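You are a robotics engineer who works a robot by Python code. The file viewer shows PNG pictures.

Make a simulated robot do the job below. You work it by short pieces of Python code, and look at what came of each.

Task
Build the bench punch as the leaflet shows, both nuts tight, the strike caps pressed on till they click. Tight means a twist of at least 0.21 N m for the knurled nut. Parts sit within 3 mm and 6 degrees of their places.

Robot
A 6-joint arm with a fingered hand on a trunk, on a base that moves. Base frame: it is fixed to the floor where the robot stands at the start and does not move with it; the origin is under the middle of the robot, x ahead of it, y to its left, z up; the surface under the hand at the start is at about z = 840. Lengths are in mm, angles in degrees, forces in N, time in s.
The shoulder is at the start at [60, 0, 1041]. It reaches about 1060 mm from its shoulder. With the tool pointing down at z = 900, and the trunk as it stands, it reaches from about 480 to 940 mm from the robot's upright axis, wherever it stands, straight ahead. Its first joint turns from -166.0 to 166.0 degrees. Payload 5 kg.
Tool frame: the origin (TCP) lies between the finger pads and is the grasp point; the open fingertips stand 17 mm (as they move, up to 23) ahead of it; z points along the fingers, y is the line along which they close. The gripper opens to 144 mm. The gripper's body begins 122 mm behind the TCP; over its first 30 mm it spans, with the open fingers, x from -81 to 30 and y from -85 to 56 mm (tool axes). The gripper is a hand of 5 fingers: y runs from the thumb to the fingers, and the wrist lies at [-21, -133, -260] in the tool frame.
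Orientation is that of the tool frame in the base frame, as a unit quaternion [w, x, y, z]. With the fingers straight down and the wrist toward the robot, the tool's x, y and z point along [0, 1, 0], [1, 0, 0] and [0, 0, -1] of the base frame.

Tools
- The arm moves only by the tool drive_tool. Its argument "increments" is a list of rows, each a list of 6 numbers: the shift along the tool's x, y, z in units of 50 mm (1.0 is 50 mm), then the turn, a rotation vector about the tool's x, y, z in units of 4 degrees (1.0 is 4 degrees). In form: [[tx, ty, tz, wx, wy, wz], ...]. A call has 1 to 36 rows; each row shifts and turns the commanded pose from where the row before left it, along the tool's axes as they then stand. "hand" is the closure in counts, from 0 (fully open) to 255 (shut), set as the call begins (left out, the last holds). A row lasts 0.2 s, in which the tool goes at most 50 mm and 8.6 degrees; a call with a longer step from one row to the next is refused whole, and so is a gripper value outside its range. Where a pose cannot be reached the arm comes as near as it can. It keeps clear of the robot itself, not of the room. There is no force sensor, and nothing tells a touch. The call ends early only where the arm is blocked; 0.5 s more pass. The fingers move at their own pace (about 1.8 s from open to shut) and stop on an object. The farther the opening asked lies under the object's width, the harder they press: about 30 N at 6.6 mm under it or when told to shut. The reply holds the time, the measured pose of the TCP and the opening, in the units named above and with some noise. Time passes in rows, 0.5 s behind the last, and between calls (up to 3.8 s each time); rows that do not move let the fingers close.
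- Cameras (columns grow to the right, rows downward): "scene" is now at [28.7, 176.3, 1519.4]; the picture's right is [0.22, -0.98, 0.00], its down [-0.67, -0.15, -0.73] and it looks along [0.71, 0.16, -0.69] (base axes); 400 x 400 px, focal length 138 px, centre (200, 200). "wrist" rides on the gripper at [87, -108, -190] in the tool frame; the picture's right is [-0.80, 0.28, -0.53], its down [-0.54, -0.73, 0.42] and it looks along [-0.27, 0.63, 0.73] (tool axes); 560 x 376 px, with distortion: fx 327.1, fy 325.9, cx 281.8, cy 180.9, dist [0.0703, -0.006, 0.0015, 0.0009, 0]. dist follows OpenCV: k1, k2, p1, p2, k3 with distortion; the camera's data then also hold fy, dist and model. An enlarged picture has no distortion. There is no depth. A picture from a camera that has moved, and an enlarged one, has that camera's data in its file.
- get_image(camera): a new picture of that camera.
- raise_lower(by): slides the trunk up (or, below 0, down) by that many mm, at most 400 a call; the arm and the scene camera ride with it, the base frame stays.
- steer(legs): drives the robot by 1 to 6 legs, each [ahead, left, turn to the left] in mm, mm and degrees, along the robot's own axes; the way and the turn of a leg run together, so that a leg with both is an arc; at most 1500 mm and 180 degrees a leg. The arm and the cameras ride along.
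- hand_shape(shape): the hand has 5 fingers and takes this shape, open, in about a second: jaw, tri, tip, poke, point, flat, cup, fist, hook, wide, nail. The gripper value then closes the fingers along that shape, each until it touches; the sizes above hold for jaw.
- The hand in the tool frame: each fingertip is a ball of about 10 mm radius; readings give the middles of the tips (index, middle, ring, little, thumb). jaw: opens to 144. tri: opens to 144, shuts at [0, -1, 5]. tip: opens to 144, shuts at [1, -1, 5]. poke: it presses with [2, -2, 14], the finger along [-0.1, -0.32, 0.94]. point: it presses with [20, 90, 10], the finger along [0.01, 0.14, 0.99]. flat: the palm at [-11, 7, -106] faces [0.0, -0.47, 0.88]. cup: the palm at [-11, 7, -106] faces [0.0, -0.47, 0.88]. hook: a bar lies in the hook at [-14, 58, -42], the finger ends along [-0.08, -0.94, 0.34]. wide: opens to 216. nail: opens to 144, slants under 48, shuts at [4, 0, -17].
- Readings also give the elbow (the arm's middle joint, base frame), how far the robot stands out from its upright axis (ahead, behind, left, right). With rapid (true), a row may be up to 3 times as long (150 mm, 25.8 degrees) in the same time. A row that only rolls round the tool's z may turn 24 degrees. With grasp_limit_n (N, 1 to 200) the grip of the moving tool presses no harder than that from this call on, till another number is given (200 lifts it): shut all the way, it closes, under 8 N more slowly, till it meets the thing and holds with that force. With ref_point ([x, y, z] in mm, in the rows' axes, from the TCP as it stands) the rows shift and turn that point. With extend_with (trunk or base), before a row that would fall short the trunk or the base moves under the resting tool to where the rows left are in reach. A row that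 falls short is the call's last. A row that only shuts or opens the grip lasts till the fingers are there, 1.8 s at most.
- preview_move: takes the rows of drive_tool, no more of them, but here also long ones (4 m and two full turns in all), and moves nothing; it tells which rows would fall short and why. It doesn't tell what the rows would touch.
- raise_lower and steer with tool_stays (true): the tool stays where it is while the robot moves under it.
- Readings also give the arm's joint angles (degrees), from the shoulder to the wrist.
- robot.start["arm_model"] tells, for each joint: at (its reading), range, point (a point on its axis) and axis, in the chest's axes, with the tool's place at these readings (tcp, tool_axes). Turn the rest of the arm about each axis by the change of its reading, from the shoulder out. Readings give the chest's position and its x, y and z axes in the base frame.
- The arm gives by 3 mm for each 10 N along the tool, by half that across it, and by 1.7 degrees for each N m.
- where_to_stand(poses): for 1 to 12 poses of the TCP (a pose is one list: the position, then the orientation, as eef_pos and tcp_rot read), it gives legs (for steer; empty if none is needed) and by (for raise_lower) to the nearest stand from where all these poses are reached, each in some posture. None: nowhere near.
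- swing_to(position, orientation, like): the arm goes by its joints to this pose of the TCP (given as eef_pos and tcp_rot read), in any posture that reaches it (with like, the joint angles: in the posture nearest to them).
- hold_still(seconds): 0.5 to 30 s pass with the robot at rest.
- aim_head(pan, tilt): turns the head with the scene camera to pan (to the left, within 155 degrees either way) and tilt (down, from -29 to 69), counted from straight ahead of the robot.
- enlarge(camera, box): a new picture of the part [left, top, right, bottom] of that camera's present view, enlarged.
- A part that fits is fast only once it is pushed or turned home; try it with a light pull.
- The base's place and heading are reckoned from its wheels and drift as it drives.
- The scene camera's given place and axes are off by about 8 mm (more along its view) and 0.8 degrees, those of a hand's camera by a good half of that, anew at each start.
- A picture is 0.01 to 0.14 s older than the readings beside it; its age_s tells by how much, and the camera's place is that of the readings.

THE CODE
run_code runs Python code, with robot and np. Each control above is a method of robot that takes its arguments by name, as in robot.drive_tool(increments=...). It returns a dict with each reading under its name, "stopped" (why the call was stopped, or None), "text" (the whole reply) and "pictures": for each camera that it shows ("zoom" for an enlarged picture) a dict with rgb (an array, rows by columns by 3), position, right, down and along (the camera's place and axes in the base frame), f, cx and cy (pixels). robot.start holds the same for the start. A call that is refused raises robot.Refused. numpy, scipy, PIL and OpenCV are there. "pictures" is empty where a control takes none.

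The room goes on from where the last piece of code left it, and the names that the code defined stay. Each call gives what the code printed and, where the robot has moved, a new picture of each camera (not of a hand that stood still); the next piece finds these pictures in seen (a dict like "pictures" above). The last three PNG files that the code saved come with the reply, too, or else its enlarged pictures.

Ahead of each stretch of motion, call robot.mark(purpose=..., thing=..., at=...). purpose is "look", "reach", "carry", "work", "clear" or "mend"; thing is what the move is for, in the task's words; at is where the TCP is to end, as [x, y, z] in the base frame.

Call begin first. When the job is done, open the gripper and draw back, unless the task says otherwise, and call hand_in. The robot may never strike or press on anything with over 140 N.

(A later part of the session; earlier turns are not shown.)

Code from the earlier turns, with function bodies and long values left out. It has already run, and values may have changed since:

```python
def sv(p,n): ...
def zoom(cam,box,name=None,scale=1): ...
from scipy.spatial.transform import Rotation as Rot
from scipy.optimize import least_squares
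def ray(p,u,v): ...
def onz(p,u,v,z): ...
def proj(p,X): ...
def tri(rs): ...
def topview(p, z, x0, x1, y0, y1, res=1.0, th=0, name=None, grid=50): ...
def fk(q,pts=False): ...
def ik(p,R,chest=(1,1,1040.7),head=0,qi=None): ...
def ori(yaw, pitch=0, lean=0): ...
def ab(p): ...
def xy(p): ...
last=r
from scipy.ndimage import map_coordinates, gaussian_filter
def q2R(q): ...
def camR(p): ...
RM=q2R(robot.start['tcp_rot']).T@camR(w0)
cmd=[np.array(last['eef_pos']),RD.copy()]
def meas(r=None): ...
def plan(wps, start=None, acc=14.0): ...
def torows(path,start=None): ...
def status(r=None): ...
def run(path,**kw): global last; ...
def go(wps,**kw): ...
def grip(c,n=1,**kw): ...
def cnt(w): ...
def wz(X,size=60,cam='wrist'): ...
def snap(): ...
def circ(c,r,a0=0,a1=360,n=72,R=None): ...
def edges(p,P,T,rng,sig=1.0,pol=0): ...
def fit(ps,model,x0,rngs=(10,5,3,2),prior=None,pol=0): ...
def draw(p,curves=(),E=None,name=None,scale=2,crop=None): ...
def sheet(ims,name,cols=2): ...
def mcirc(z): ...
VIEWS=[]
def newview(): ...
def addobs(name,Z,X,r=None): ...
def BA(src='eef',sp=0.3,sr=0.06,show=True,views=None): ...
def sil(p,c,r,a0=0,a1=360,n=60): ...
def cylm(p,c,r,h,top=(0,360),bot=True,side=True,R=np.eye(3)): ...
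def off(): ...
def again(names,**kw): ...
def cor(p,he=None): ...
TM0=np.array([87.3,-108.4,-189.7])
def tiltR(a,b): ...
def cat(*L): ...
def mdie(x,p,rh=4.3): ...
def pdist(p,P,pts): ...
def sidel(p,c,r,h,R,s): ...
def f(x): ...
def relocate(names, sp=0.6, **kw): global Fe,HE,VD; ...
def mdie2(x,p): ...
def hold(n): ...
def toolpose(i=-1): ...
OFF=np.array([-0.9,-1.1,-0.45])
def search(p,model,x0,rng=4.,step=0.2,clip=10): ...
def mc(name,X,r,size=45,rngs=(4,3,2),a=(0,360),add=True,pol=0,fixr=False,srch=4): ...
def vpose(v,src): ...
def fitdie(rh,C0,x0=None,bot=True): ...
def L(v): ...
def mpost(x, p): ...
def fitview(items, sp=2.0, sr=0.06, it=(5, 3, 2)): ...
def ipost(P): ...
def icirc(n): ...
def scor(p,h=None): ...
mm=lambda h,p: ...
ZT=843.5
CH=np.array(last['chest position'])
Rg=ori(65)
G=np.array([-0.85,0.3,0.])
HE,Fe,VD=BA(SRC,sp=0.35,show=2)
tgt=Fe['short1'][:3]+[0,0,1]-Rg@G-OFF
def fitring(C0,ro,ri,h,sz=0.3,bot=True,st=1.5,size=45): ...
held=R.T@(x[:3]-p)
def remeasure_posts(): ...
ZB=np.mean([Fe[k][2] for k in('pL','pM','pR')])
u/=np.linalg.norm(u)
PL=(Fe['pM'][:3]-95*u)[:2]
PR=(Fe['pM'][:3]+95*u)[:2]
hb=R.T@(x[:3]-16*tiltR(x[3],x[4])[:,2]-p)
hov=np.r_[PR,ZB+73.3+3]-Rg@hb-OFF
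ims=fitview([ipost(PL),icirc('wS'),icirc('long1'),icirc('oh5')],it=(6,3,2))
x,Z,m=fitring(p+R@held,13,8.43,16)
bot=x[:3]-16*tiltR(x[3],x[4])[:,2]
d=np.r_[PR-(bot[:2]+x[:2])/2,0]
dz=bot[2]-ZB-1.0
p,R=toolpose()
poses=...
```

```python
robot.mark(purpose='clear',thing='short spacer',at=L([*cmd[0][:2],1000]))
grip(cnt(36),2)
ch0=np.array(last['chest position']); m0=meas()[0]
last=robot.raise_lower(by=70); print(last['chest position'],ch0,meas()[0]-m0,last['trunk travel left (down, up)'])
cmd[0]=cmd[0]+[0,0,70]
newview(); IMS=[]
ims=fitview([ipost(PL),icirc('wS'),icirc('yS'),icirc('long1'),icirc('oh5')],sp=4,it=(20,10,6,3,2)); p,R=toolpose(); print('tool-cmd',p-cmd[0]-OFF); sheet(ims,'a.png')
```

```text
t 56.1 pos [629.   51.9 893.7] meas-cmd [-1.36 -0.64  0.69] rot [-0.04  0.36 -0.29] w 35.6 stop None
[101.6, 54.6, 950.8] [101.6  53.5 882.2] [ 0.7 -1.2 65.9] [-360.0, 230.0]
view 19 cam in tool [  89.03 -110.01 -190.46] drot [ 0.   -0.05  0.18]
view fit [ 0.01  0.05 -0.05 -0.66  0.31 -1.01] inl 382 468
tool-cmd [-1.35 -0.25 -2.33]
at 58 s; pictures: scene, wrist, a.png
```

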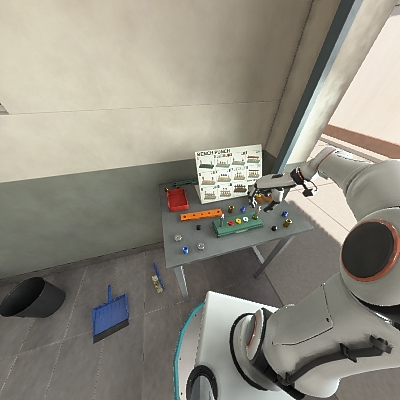

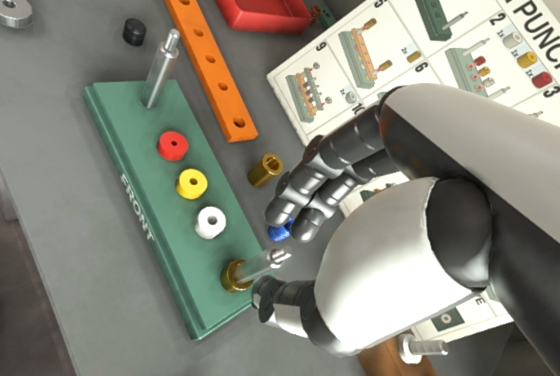

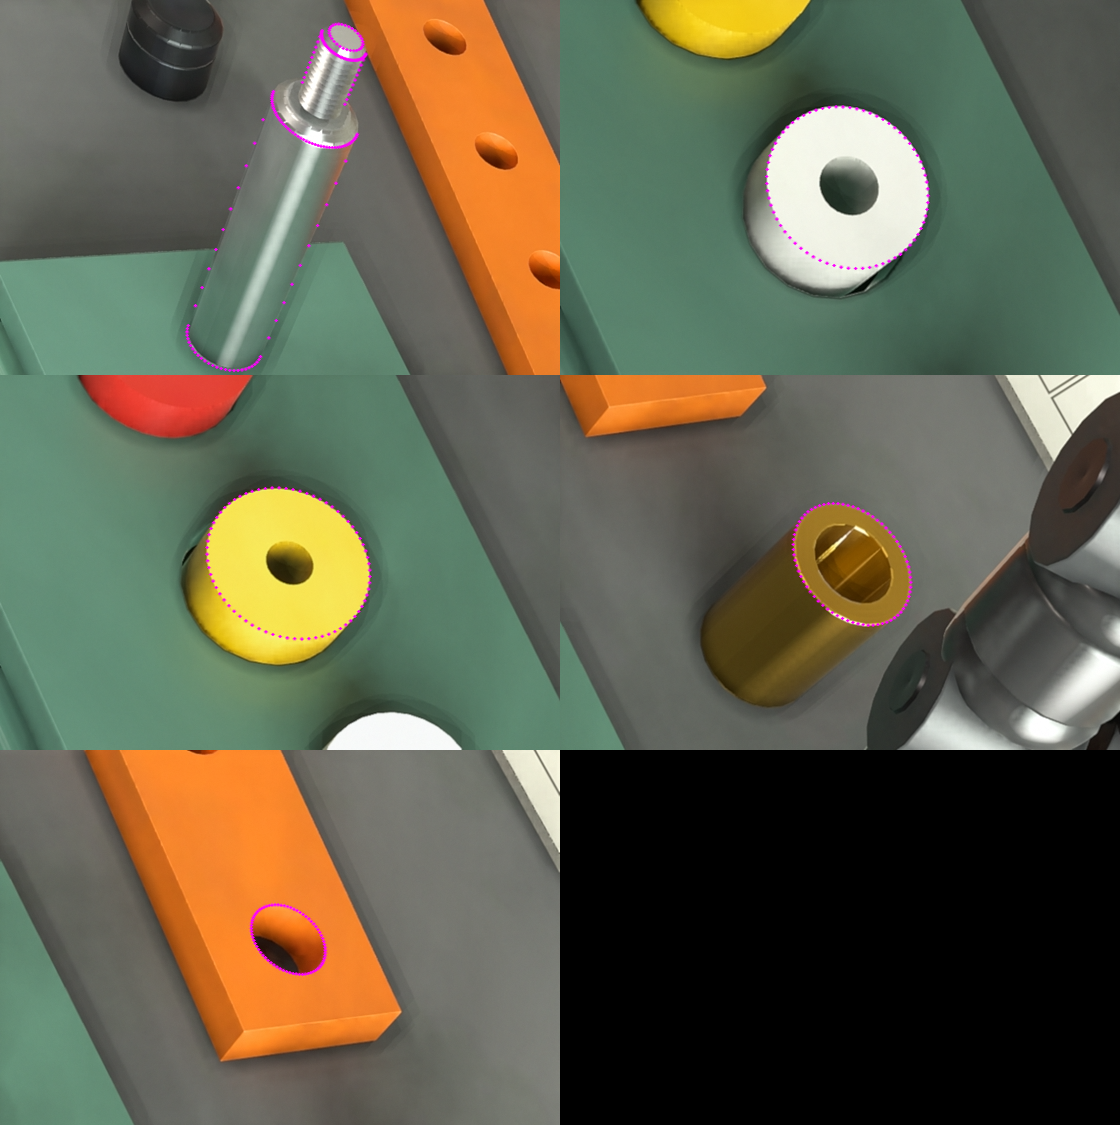

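```python
cmd[0]=cmd[0]+[-0.85,-0.25,-1.35]; VIEWS[-1]['cmd']=(cmd[0].copy(),cmd[1].copy()); CH=np.array(last['chest position'])
def camat(p,R):
    Rc=R@RM; return dict(position=np.array(p)+R@TM0,right=Rc[:,0],down=Rc[:,1],along=Rc[:,2],f=327,cx=281.8,cy=180.9)
tests=[xy((a,b,850)) for a,b in((960,100),(960,30),(1020,-130),(1020,-250),(1020,-400))]
for p_,y in(((781,610,905),0),((740,585,930),0),((700,540,960),0),((700,540,960),-15),((640,450,990),0),((640,450,990),-15)):
    print(p_,y,proj(camat(p_,ori(y)),np.array(tests)).round(0).tolist(),ab(camat(p_,ori(y))['position']),ik(p_,ori(y),chest=CH)[1].round(1))
```

```text
(781, 610, 905) 0 [[320.0, 285.0], [372.0, 283.0], [441.0, 236.0], [485.0, 240.0], [527.0, 244.0]] [ 919.65  304.73 1094.7 ] 0.0
(740, 585, 930) 0 [[295.0, 242.0], [344.0, 245.0], [415.0, 210.0], [459.0, 217.0], [501.0, 223.0]] [ 871.73  301.66 1119.7 ] 0.0
(700, 540, 960) 0 [[259.0, 201.0], [307.0, 207.0], [381.0, 183.0], [426.0, 192.0], [470.0, 201.0]] [ 815.39  280.41 1149.7 ] 0.0
(700, 540, 960) -15 [[238.0, 190.0], [286.0, 184.0], [350.0, 141.0], [392.0, 140.0], [432.0, 139.0]] [ 850.33  290.39 1149.7 ] 0.0
(640, 450, 990) 0 [[205.0, 136.0], [254.0, 147.0], [333.0, 136.0], [381.0, 150.0], [428.0, 163.0]] [ 720.43  228.61 1179.7 ] 0.0
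(640, 450, 990) -15 [[166.0, 132.0], [219.0, 132.0], [295.0, 101.0], [343.0, 105.0], [388.0, 108.0]] [ 755.37  238.6  1179.7 ] 0.0
at 58 s; pictures: none, as the robot has not moved
```

```python
Rg=ori(0); S2=np.array([781.5,610,859.8])
robot.mark(purpose='reach',thing='short spacer',at=L(S2))
go([(np.r_[cmd[0][:2],1003],cmd[1],40,20),((590,380,1003),ori(20),48,120),((755,590,935),Rg,45,25),(S2+[0,0,55],Rg,30)])
newview(); A=cor(zoom('wrist',[0,0,560,376],'a.png',2)); print(last['joint angles'])
Z=wz(cmd[0],170,'scene'); draw(Z,[],name='b.png',scale=2.4);
```

```text
t 62.3 pos [781.2 608.1 914.9] meas-cmd [-0.3 -1.9  0.1] rot [ 0.08  0.08 -0.16] w 35.6 stop None
view 20 cam in tool [  87.06 -108.31 -189.62] drot [ 0.11  0.11 -0.02]
[-47.5, 54.6, 0.0, 33.5, -51.3, 80.0, 30.2]
at 62 s; pictures: scene, wrist, a.png, b.png
```

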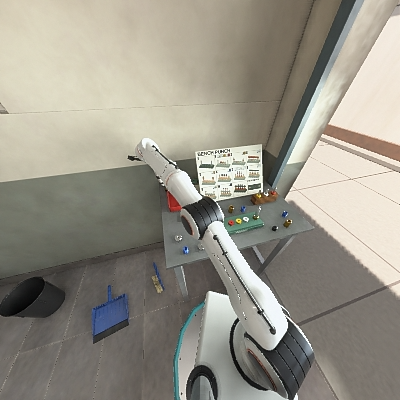

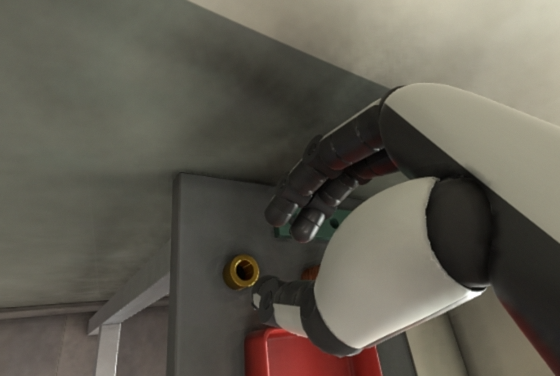

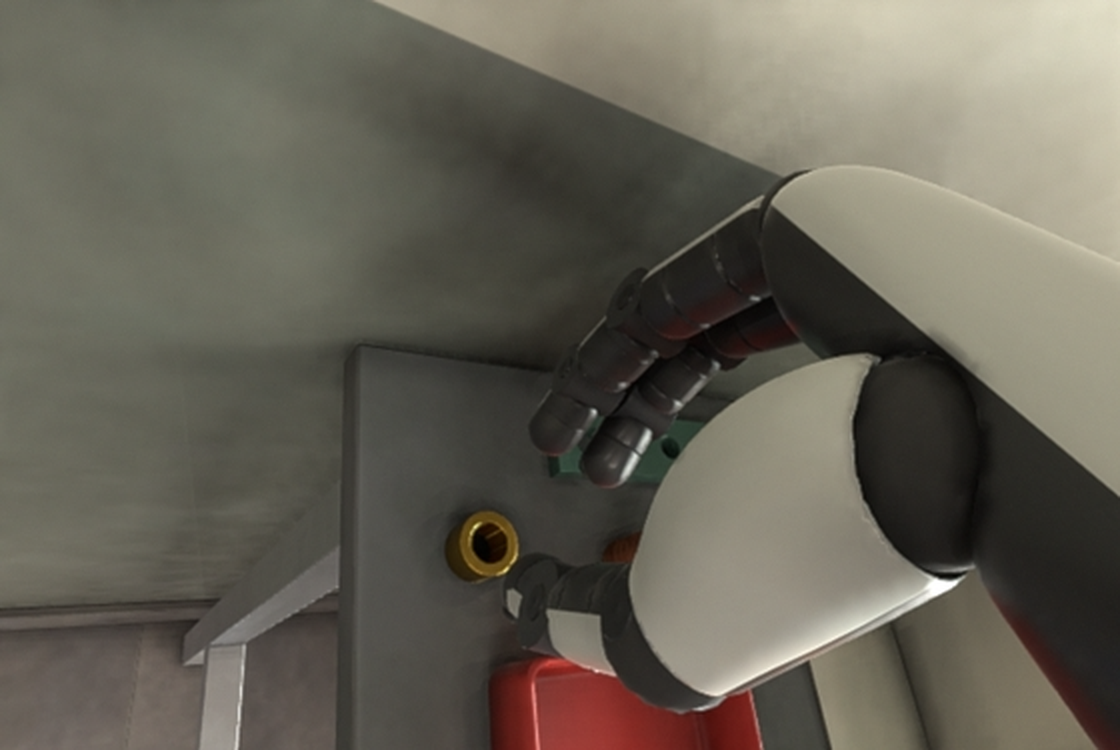

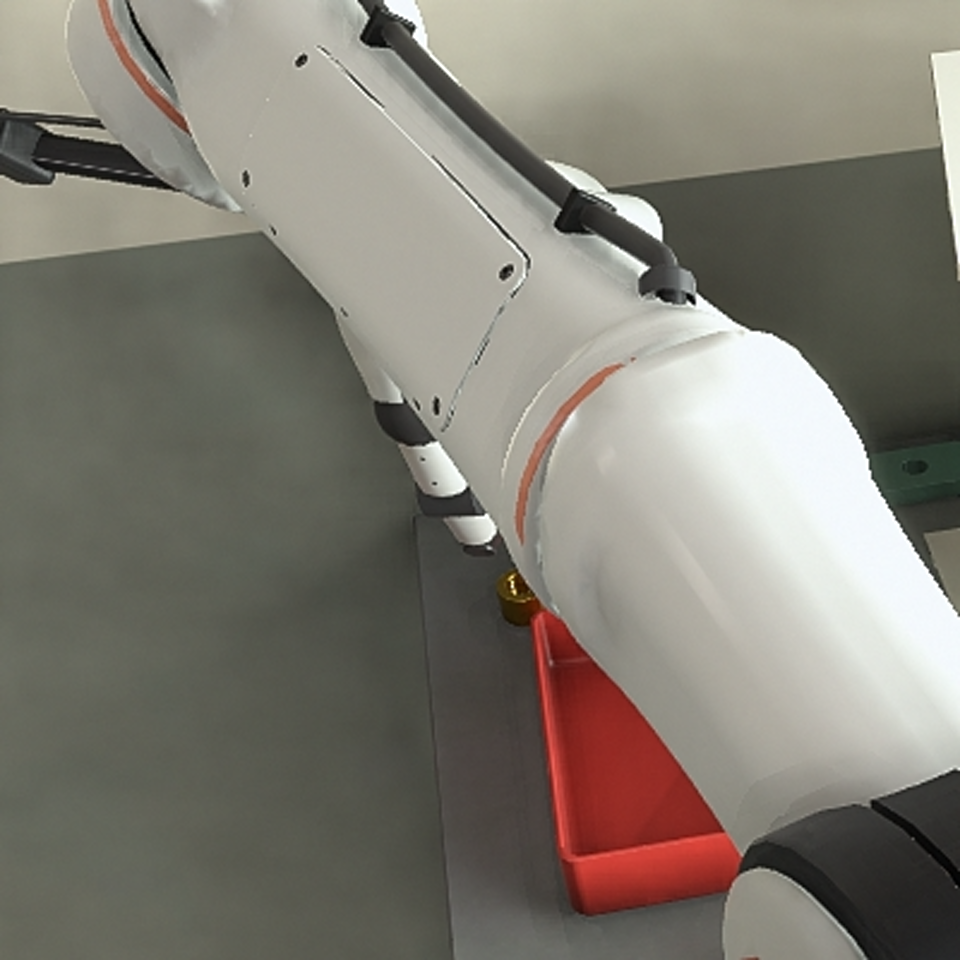

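```python
IMS=[]; C,rr=mc('short2',onz(A,489/2,543/2,859.6),13)
tgt=C+[0,0,1]-Rg@G-OFF
for uv,z in(((540,665),878.5),((533,700),878.5),((600,668),878.5),((492,675),ZT),((362,347),ZT),((551,477),ZT)):
    X=onz(A,uv[0]/2,uv[1]/2,z); print(ab(X),Rg.T@(X-tgt-OFF))
Z=wz(xy((935,165,870)),90); IMS.append(draw(Z,[],scale=1)); Z=wz(xy((1020,100,850)),90); IMS.append(draw(Z,[],scale=1)); sheet(IMS,'a.png')
Z=zoom('scene',[240,165,306,231],'b.png',2.5)
```

```text
short2 [780.42 608.9  859.6 ] r 12.93 70 / 72 0.19
[926.56 169.73 878.5 ] [-28.77 -38.65 -17.9 ]
[915.73 173.98 878.5 ] [-30.03 -50.21 -17.9 ]
[922.9  143.58 878.5 ] [-53.62 -29.73 -17.9 ]
[925.8  171.32 843.5 ] [-27.72 -40.06  17.1 ]
[1063.91  223.5   843.5 ] [82.69 57.97 17.1 ]
[1008.53  132.18  843.5 ] [-23.91  51.38  17.1 ]
at 62 s; pictures: a.png, b.png
```

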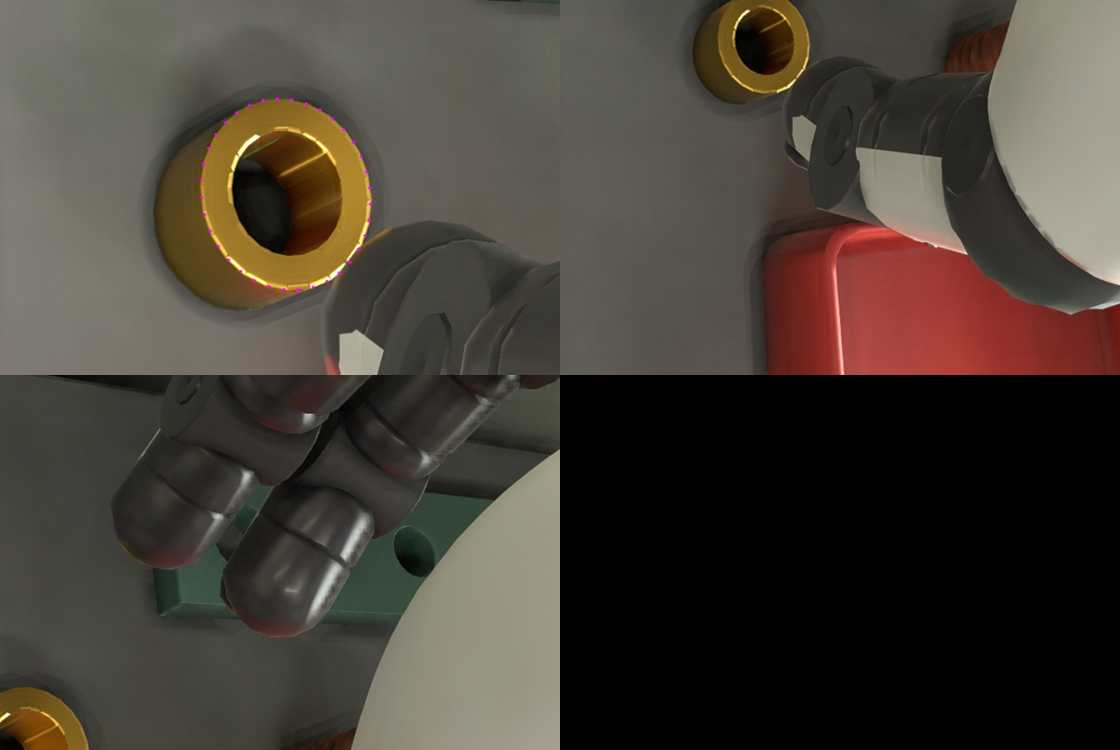

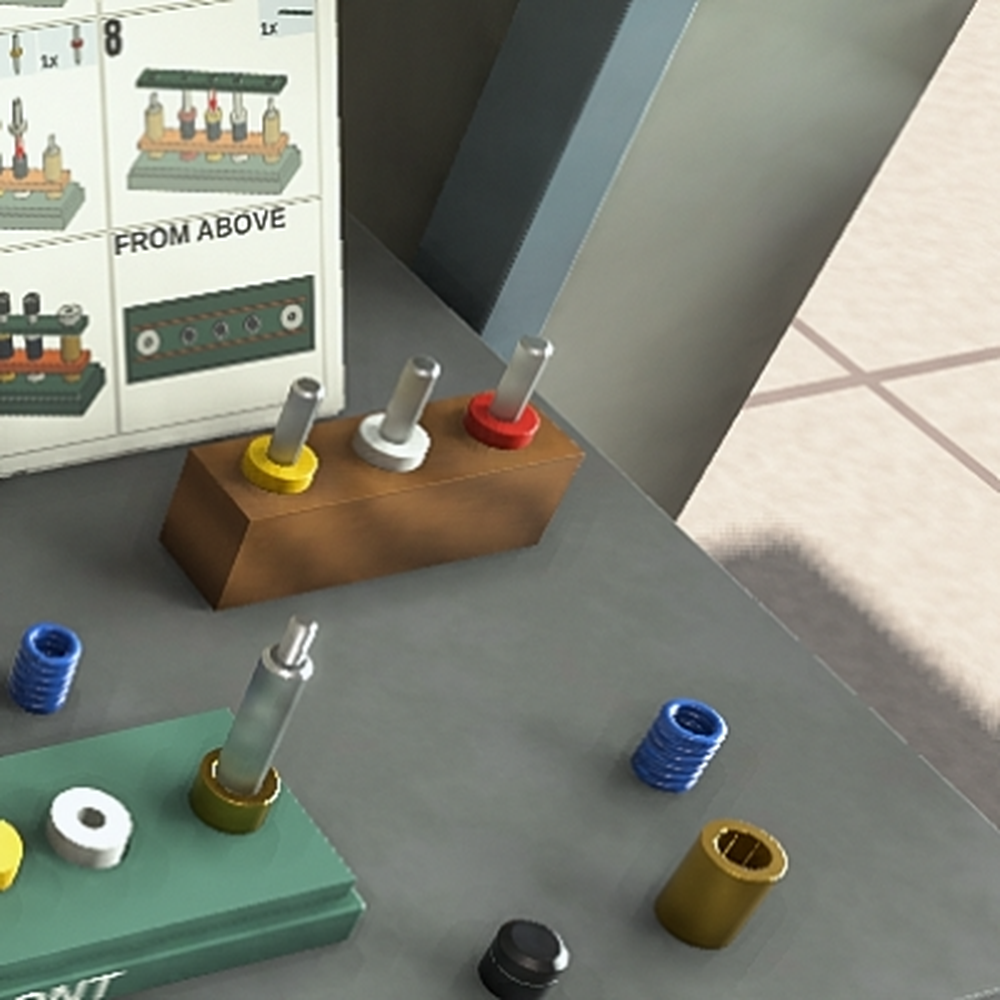

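```python
SR=scor(Z)
go([(tgt+[0,0,20],Rg,25,10),(tgt,Rg,15)])
grip(255,2,grasp_limit_n=12); print(last['fingertips'])
newview()
p,R=toolpose(); x,Z,m=fitring(C,13,8.43,16); held=R.T@(x[:3]-p); print(held,p-cmd[0]-OFF)
draw(Z,[m(x,Z)],name='a.png',scale=1.5);
```

```text
t 63.6 pos [781.4 608.6 860.5] meas-cmd [ 0.38 -2.25 -0.55] rot [ 0.08  0.08 -0.16] w 35.6 stop None
t 65.3 pos [781.5 608.8 860.1] meas-cmd [ 0.48 -2.05 -0.95] rot [ 0.08  0.08 -0.16] w 18.9 stop None
[[13.0, 15.8, 5.1], [-12.2, 17.5, 5.2], [-35.6, -8.6, -86.8], [-51.7, -10.0, -95.0], [0.9, -19.5, 3.2]]
view 21 cam in tool [  86.36 -108.61 -190.12] drot [ 0.09  0.12 -0.06]
ring [781.43 608.52 859.59  -0.5    1.13   8.41] 105 156 0.39
[-0.52  0.84  0.77] [ 0.47 -0.7  -0.23]
at 65 s; pictures: scene, wrist, a.png
```

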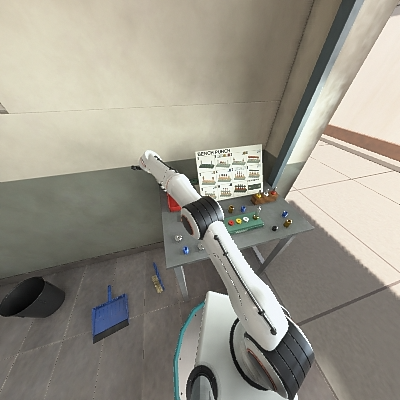

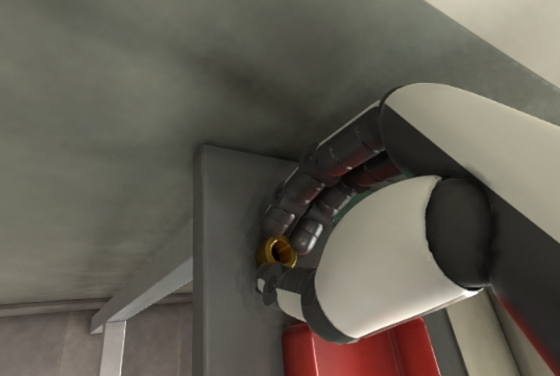

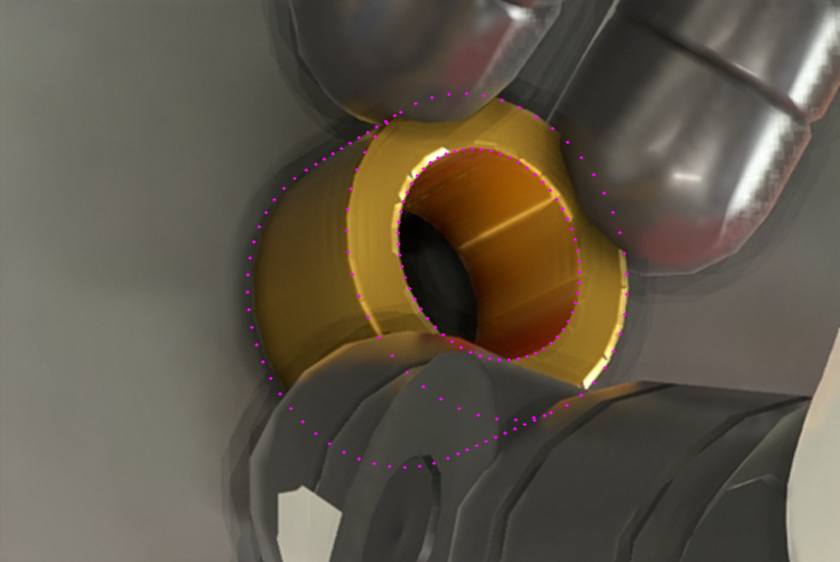

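```python
hb=held+[0,0,16]; Rp=ori(22)
hov=np.r_[PL,ZB+73.3+3]-Rp@hb-OFF
robot.mark(purpose='carry',thing='short spacer',at=L([*hov[:2],ZB+18]))
go([(cmd[0]+[0,0,55],Rg,30,20),((700,530,960),ori(5),48,80),(np.r_[hov[:2]+[10,40],1005],Rp,48,30),(np.r_[hov[:2],1003],Rp,30,10),(hov,Rp,15)])
newview(); IMS=[]; relocate(['oh1','oh2','oh3','oh4','oh5'],sp=0.45)
def fitstud(P,z=None):
    Z=wz(np.r_[P,ZB+88],40)
    m=lambda x,p:circ([x[0],x[1],ZB+90.75],2.98,n=40)
    x=search(Z,m,P,2); x,i=fit(Z,m,x,rngs=(3,2)); print('stud',x,i['inl'],i['n']); return x
p,R=toolpose(); x,Z,m=fitring(p+R@held,13,8.43,16); bot=x[:3]-16*tiltR(x[3],x[4])[:,2]; print(bot,PL,R.T@(x[:3]-p),p-cmd[0]-OFF)
st=fitstud(PL)
draw(Z,[m(x,Z),ipost(PL)[2](Z)],name='a.png',scale=2);
```

```text
t 69.5 pos [544.  219.7 968.2] meas-cmd [-0.53 -1.71  0.94] rot [-0.19  0.13 -0.08] w 16.4 stop None
view 22 cam in tool [  87.3  -108.26 -190.24] drot [0.02 0.16 0.02]
oh1 [576.05 418.3  855.58] r 8.55 63 / 72 0.22
oh2 [596.43 369.57 856.42] r 6.66 63 / 72 0.22
oh3 [615.1  331.98 853.45] r 6.71 63 / 72 0.26
oh4 [630.25 292.93 855.38] r 6.56 60 / 72 0.21
oh5 [651.38 244.49 855.53] r 8.61 41 / 72 0.25
view corr [ 0.01 -0.03 -0.06  0.26 -0.15  0.22] HE [-0.38  0.33  0.13 -1.91 -2.9   0.38]
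ring [544.87 218.83 967.06  -0.68  -1.87   8.45] 76 156 0.41
[545.39 218.63 951.07] [544.61 220.14] [-1.2   0.44  0.79] [ 0.38 -0.53  1.03]
stud [544.84 220.68] 35 40
at 70 s; pictures: scene, wrist, a.png
```

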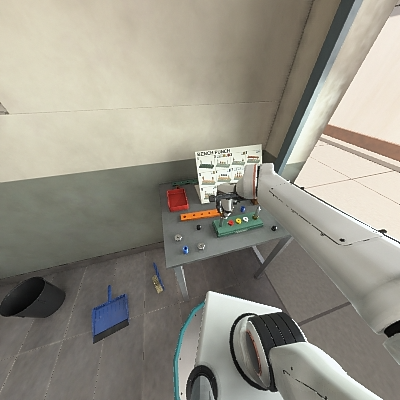

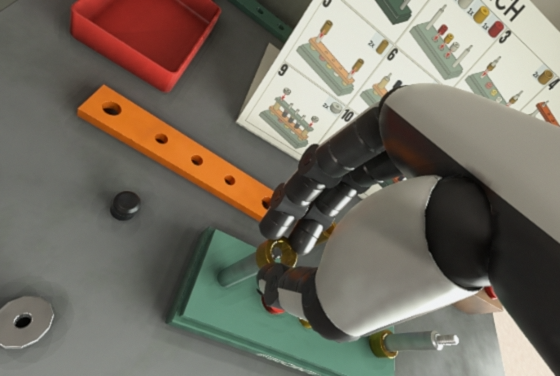

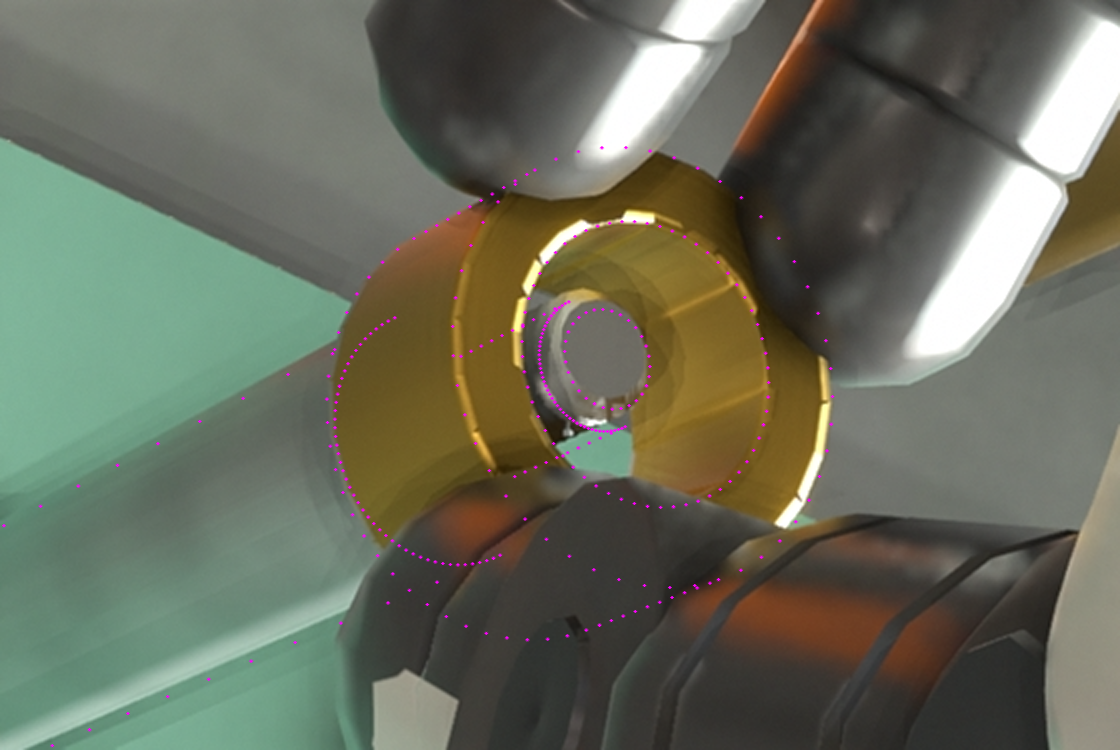

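```python
def box(c,ang,l,w,n=20,sides='FBLR',R=None):
    # rectangle, long axis to the left (+b) for heading ang
    Rr=Rot.from_euler('z',ang,degrees=True).as_matrix() if R is None else R; ea,eb=Rr[:,0],Rr[:,1]; c=np.array(c,float); Ls=[]
    t=np.linspace(-.47,.47,n*3)[:,None]; t2=np.linspace(-.4,.4,n//2)[:,None]
    if 'F' in sides: Ls.append((c-ea*w/2+t*l*eb,np.tile(eb,(len(t),1))))
    if 'B' in sides: Ls.append((c+ea*w/2+t*l*eb,np.tile(eb,(len(t),1))))
    if 'L' in sides: Ls.append((c+eb*l/2+t2*w*ea,np.tile(ea,(len(t2),1))))
    if 'R' in sides: Ls.append((c-eb*l/2+t2*w*ea,np.tile(ea,(len(t2),1))))
    return cat(*Ls)
Oc=(Fe['oh1']+Fe['oh5'])[:3]/2; dv=(Fe['oh1']-Fe['oh5'])[:3]; Oa=np.degrees(np.arctan2(-dv[0],dv[1])); print(Oc,Oa,np.linalg.norm(dv))
Zs_=[wz(Oc+dv*0.45,60),wz(Oc,60)]
m=lambda x,p:cat(box(Oc,Oa,x[0],x[1],n=40,sides='FBL'),box(Oc-[0,0,x[2]],Oa,x[0],x[1],n=40,sides='F'))
xo,i=fit(Zs_,m,[230,36,12],rngs=(20,10,5,2)); print(xo,i['inl'])
sheet([draw(Z,[m(xo,Z)],scale=1) for Z in Zs_],'b.png')
d=np.r_[st-(bot[:2]+x[:2])/2,0]; dz=bot[2]-ZB-1.0
go([(cmd[0]+d-[0,0,1],None,4,0),(cmd[0]+d-[0,0,9],None,5,0),(cmd[0]+d-[0,0,dz],None,20)])
newview(); IMS=[]; relocate(['oh1','oh2','oh3','oh4'],sp=0.5)
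p,R=toolpose(); print('tool-cmd',p-cmd[0]-OFF); draw(wz(p,70),[],name='a.png',scale=1.5);
```

```text
[614.42 331.01 855.86] 23.419935434408966 189.5639333134455
[229.09  39.66  11.78] 196
t 71.2 pos [542.9 222.2 889.9] meas-cmd [-1.35 -1.16 -1.03] rot [-0.32 -0.06  0.02] w 16.9 stop None
view 23 cam in tool [  86.74 -107.73 -192.37] drot [ 0.14  0.09 -0.03]
oh1 [576.04 418.4  856.08] r 8.55 64 / 72 0.26
oh2 [596.9  370.01 856.14] r 6.69 64 / 72 0.2
oh3 [613.8  331.78 855.79] r 6.69 63 / 72 0.23
oh4 [630.71 293.35 855.56] r 6.71 64 / 72 0.21
view corr [ 0.01 -0.01 -0.05  0.31 -0.33  0.05] HE [-0.38  0.31  0.13 -1.85 -2.97  0.52]
tool-cmd [ 0.22 -0.4   0.47]
at 71 s; pictures: scene, wrist, b.png, a.png
```

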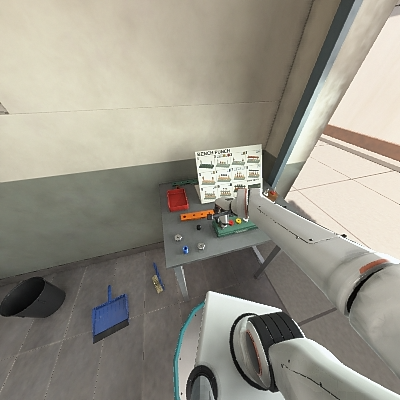

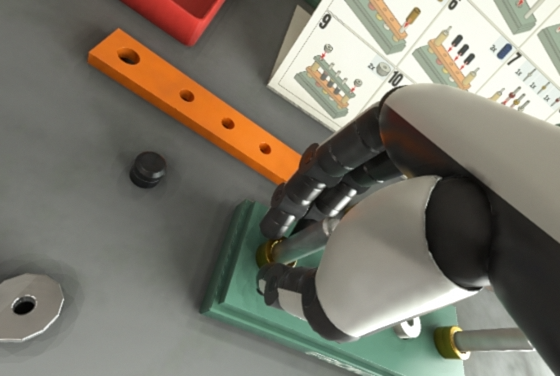

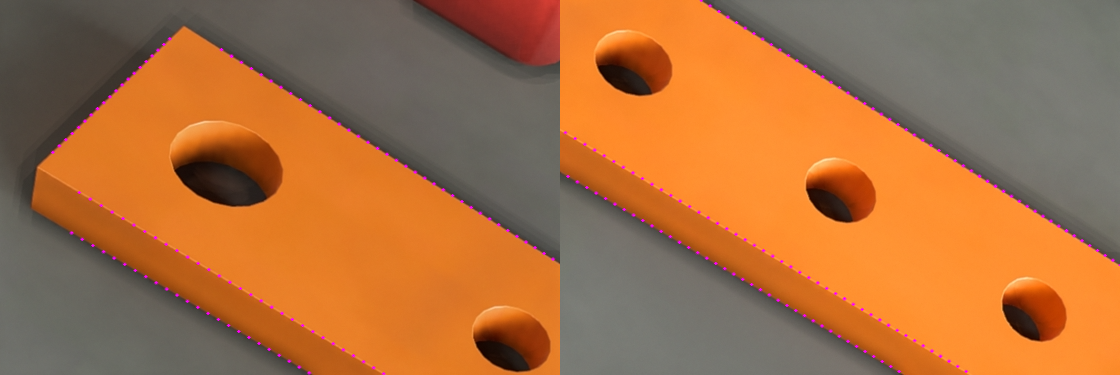

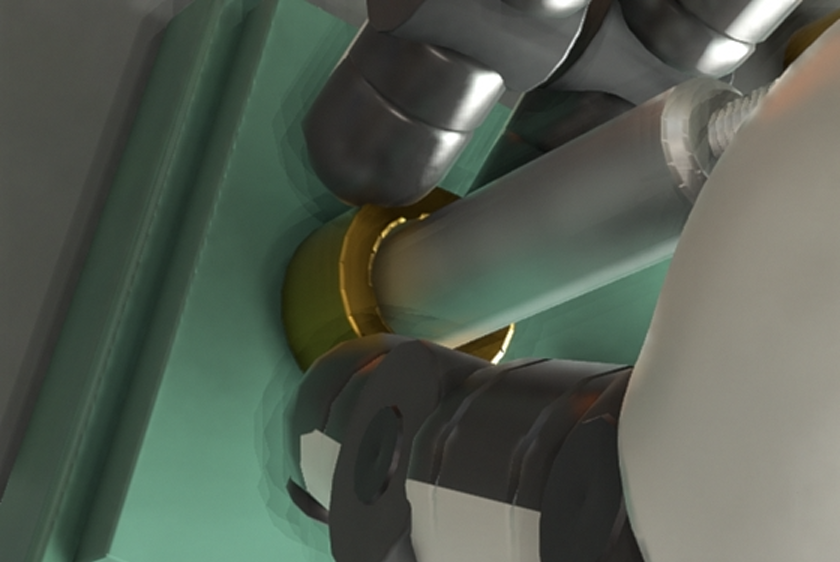

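```python
robot.mark(purpose='clear',thing='short spacer',at=L([*cmd[0][:2],995]))
grip(cnt(36),2)
Oc=(Fe['oh1']+Fe['oh5'])[:3]/2; dv=(Fe['oh1']-Fe['oh5'])[:3]; Oa=np.degrees(np.arctan2(-dv[0],dv[1])); ZT=Oc[2]-11.9; print(Oc,Oa,ZT)
Rg=ori(Oa,0.8); tgt=Oc-Rg@np.array([-0.7,-0.8,0])-OFF; tgt[2]=ZT+15.3-OFF[2]
robot.mark(purpose='reach',thing='orange plate',at=L(tgt))
go([(np.r_[cmd[0][:2],995],cmd[1],40,15),(np.r_[tgt[:2],995],Rg,40,35),(tgt+[0,0,20],Rg,35,10),(tgt,Rg,12)],hand=cnt(54))
print(last['fingertips'])
newview(); IMS=[]; relocate(['oh1','oh2','oh3'],sp=0.6)
p,R=toolpose(); print('tool-cmd',p-cmd[0]-OFF,p,R.T@(Fe['oh3'][:3]-p)); ft=np.array(last['fingertips'])@R.T+p; print(ft[:,2])
Z=wz(p,90); draw(Z,[sil(Z,f,10,n=24) for f in ft],name='a.png',scale=2);
Z=wz(p,90,'scene'); draw(Z,[],name='b.png',scale=2);
```

```text
t 72.9 pos [543.1 222.6 889.5] meas-cmd [-1.15 -0.76 -1.43] rot [-0.22 -0.13  0.02] w 36.1 stop None
[614.48 331.16 855.71] 23.41553431434099 843.810057736067
t 75.8 pos [617.5 332.7 858.8] meas-cmd [ 1.67 -0.52 -0.76] rot [-0.25  0.    0.09] w 53.4 stop None
[[12.3, 37.3, 5.8], [-12.4, 37.6, 5.9], [-36.1, -9.9, -77.7], [-52.4, -11.3, -88.6], [-0.7, -37.9, 4.2]]
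view 24 cam in tool [  87.41 -109.86 -188.7 ] drot [ 0.08  0.11 -0.07]
oh1 [576.59 419.22 855.9 ] r 8.59 60 / 72 0.34
oh2 [597.41 370.29 855.95] r 6.6 67 / 72 0.27
oh3 [614.26 331.61 855.58] r 6.63 65 / 72 0.26
view corr [-0.02 -0.01  0.02  0.43 -0.32 -0.45] HE [-0.36  0.28  0.12 -1.65 -2.79  0.76]
tool-cmd [ 1.22 -0.18 -0.97] [616.15 331.95 858.14] [ 0.1  -1.81  2.46]
[852.72 852.68 935.81 946.73 853.52]
at 76 s; pictures: scene, wrist, a.png, b.png
```

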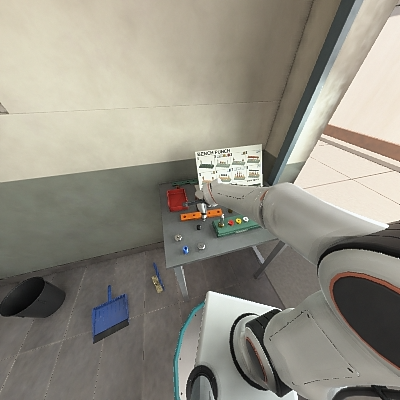

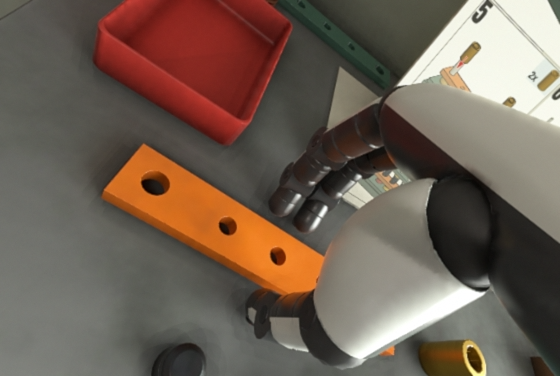

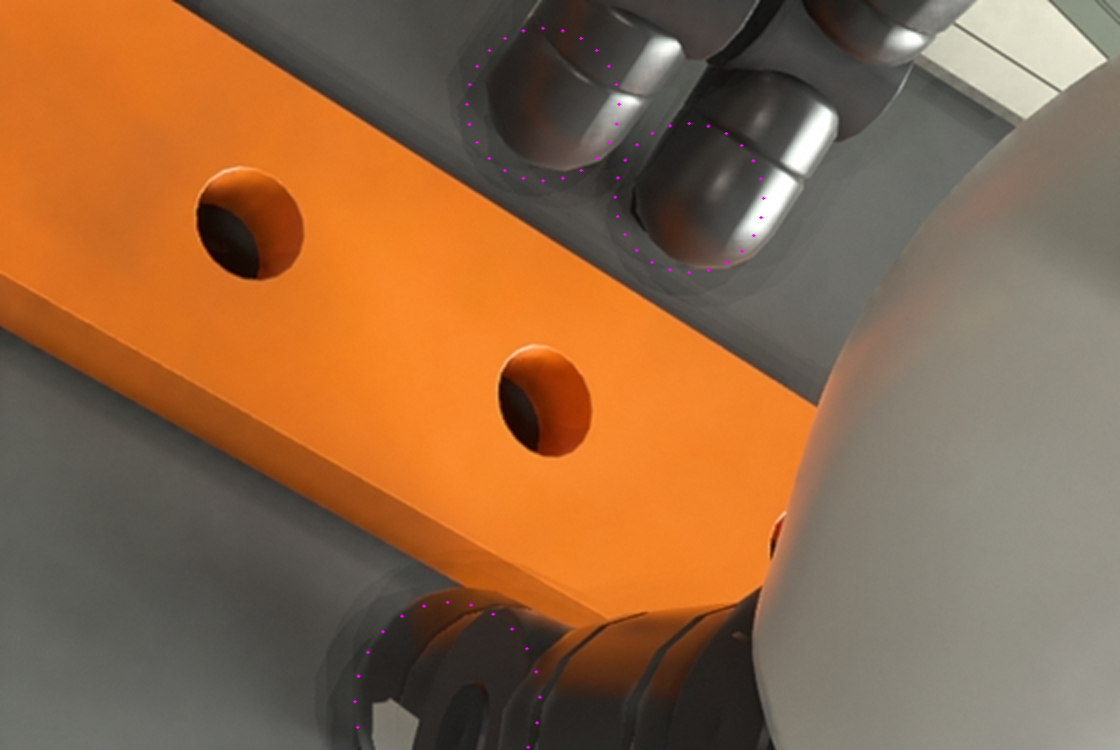

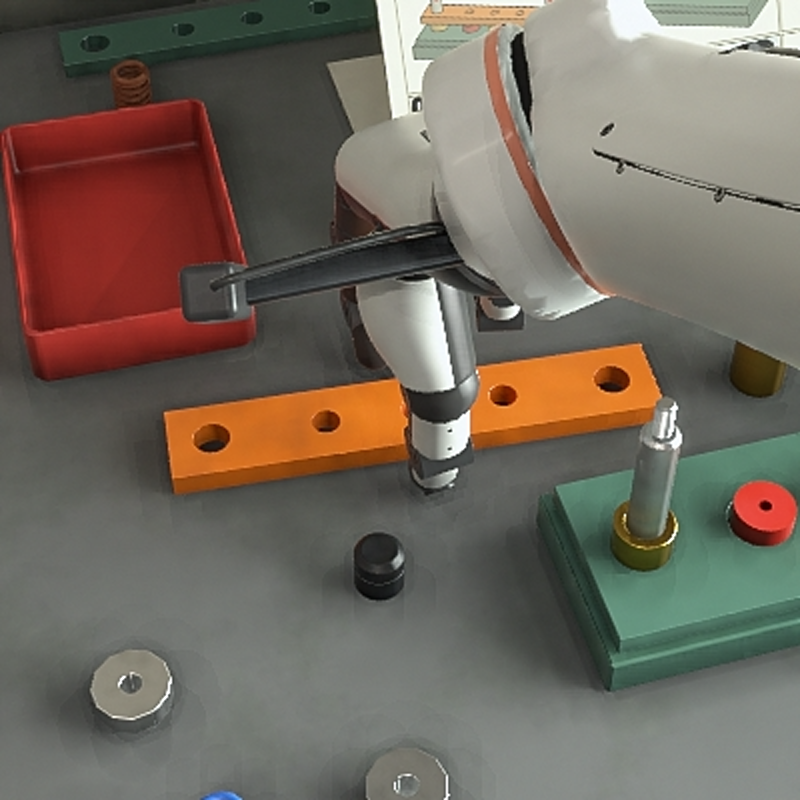

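```python
go([(cmd[0]+[-0.8,-0.4,-2.5],None,2)])
print(last['fingertips'])
newview(); IMS=[]
ims=fitview([icirc('oh1'),icirc('oh2'),icirc('oh3')],sp=2,sr=0.08,it=(16,8,4,2))
p,R=toolpose(); print('tool-cmd',p-cmd[0]-OFF,p,R.T@(Fe['oh3'][:3]-p)); ft=np.array(last['fingertips'])@R.T+p; print(ft[:,2])
Z=wz(p,90); draw(Z,[],name='a.png',scale=2);
```

```text
t 76.3 pos [616.8 331.5 857.6] meas-cmd [ 1.77 -1.32  0.54] rot [-0.15 -0.06  0.09] w 53.7 stop None
[[12.3, 37.3, 5.8], [-12.4, 37.6, 5.9], [-36.1, -9.9, -77.7], [-52.4, -11.3, -88.6], [-0.7, -37.9, 4.2]]
view 25 cam in tool [  88.47 -109.26 -189.59] drot [-0.01  0.06 -0.05]
view fit [ 0.42 -1.13 -0.06 -2.84 -1.35 -1.5 ] inl 179 222
tool-cmd [ 1.71 -0.08  1.4 ] [615.84 331.64 858.01] [ 0.26 -1.45  2.3 ]
[853.43 853.43 935.47 946.38 852.53]
at 76 s; pictures: scene, wrist, a.png
```

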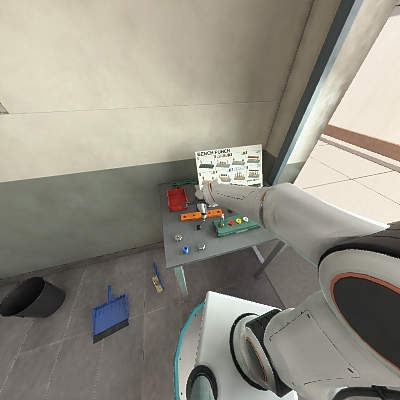

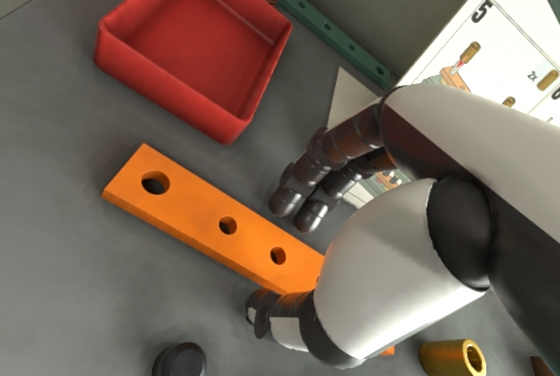

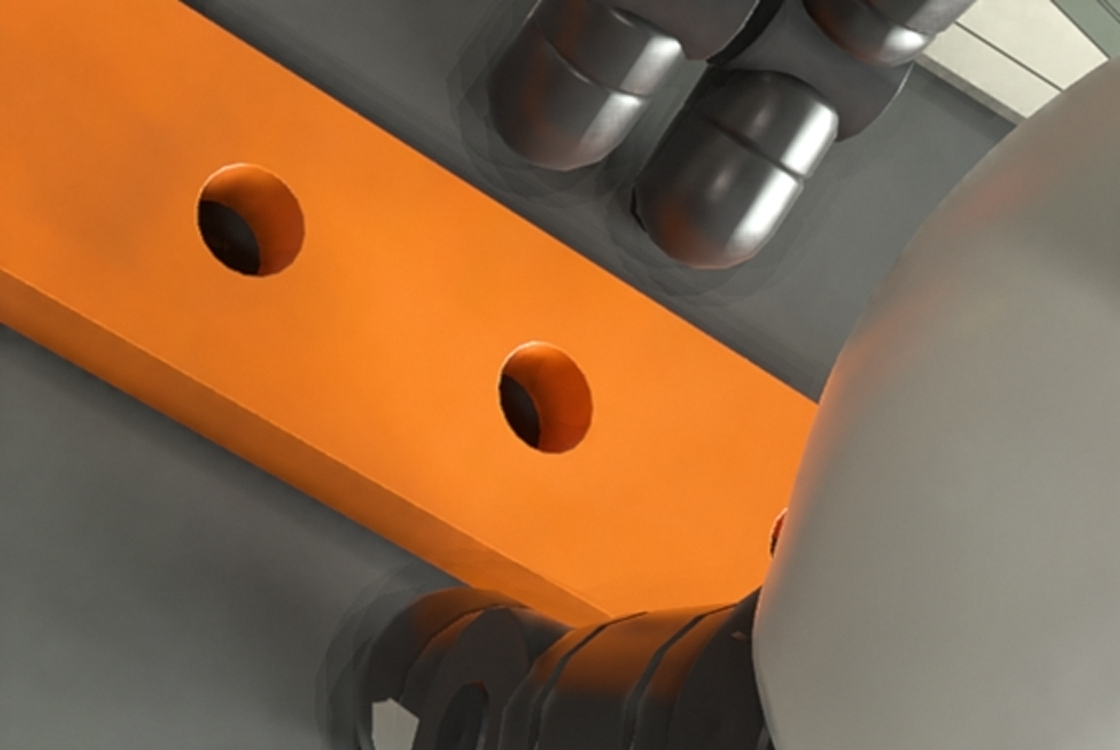

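```python
def rob(r,c): return np.sign(r)*c*np.sqrt(np.log1p((r/c)**2))
def fit(ps,model,x0,rngs=(10,5,3,2),prior=None,pol=0,sig=1.5):
    if isinstance(ps,dict): ps=[ps]
    x=np.array(x0,float);x0=x.copy()
    for rg in rngs:
        E=[edges(p,*model(x,p),rg,pol=pol) for p in ps]; c=max(0.5,rg/5)
        def g(x): return np.concatenate([(((proj(p,model(x,p)[0])-e)*n).sum(1))[ok] for p,(e,n,ok) in zip(ps,E)])
        def f(x): return np.r_[rob(g(x),c)/sig,(x-x0)/np.array(prior) if prior is not None else []]
        x=least_squares(f,x).x
    r=g(x); return x,dict(E=E,inl=int((abs(r)<1).sum()),n=sum(len(e[2]) for e in E),med=float(np.median(abs(r))))
def fitview(items,sp=2.,sr=0.08,it=(5,3,2)):
    i=len(VIEWS)-1; D=VD.get(i,np.zeros(6)).copy(); Zs=[wz(c,s) for c,s,m in items]
    def cams(D):
        VD[i]=D; return [cor(Z) for Z in Zs]
    for Z in Zs: Z['_f']=gaussian_filter(Z['rgb'].astype(float),(1,1,0))
    for rg in it:
        cs=cams(D); E=[edges(c,*m(c),rg) for c,(_,_,m) in zip(cs,items)]
        def g(D):
            cs=cams(D); return np.concatenate([(((proj(c,m(c)[0])-e)*n).sum(1))[ok] for c,(_,_,m),(e,n,ok) in zip(cs,items,E)])
        D=least_squares(lambda D:np.r_[rob(g(D),max(.7,rg/4))/3,D[:3]/sr,D[3:]/sp],D).x
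    r=g(D); cs=cams(D); print('view fit',D,'inl',(abs(r)<1).sum(),len(r))
    return [draw(c,[m(c)],scale=1) for c,(_,_,m) in zip(cs,items)]
VD.pop(25,None)
run([(cmd[0]+[0.6,0.3,1.4],cmd[1])]*6,hand=255,grasp_limit_n=22); print(last['fingertips'])
newview(); p,R=toolpose()
def plateR(x): return Rot.from_euler('z',x[3],degrees=True).as_matrix()@Rot.from_rotvec(np.radians([x[4],x[5],0])).as_matrix()
HB=[95,42,0,-42,-95]
def mplate(x,p,w=40,t=12,rs=(8.6,6.68,6.68,6.68,8.6),hs=(0,1,2),Ln=230):
    Rp=plateR(x); c=x[:3]
    Ls=[circ(c+HB[k]*Rp[:,1],rs[k],n=60,R=Rp) for k in hs]
    c2=c+Rp[:,1]*(Ln/2-55)
    return cat(*Ls,box(c2,0,110,w,n=16,sides='FBL',R=Rp),box(c2-t*Rp[:,2],0,110,w,n=16,sides='F',R=Rp))
def fitplate(x0,prior,m=mplate,hs=(0,1,2),rngs=(24,12,6,3,2)):
    Rp=plateR(x0); Zs=[wz(x0[:3]+Rp[:,1]*b,55) for b in (95,25)]
    x,i=fit(Zs,m,x0,rngs=rngs,prior=prior); print('plate',x,i['inl'],round(i['med'],2))
    return x,[draw(Z,[m(x,Z)],scale=1) for Z in Zs]
xp,ims=fitplate(np.r_[Oc,Oa,0,0],[3,3,.3,2,.2,.2]); print(R.T@(xp[:3]-p))
ims.append(draw(wz(p,70),[],scale=1)); sheet(ims,'a.png')
```

```text
t 78.0 pos [616.3 332.  857.9] meas-cmd [ 0.67 -1.12 -0.56] rot [-0.31 -0.09  0.09] w 35.6 stop None
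[[12.3, 25.3, 5.4], [-13.3, 25.5, 5.6], [-36.1, -10.2, -84.1], [-50.0, -10.6, -93.1], [-0.3, -29.1, 4.0]]
view 26 cam in tool [  87.15 -108.52 -189.75] drot [ 0.02  0.12 -0.02]
plate [614.19 330.99 855.34  23.22  -0.11   0.12] 218 0.51
[-0.41 -1.51  2.53]
at 78 s; pictures: scene, wrist, a.png
```

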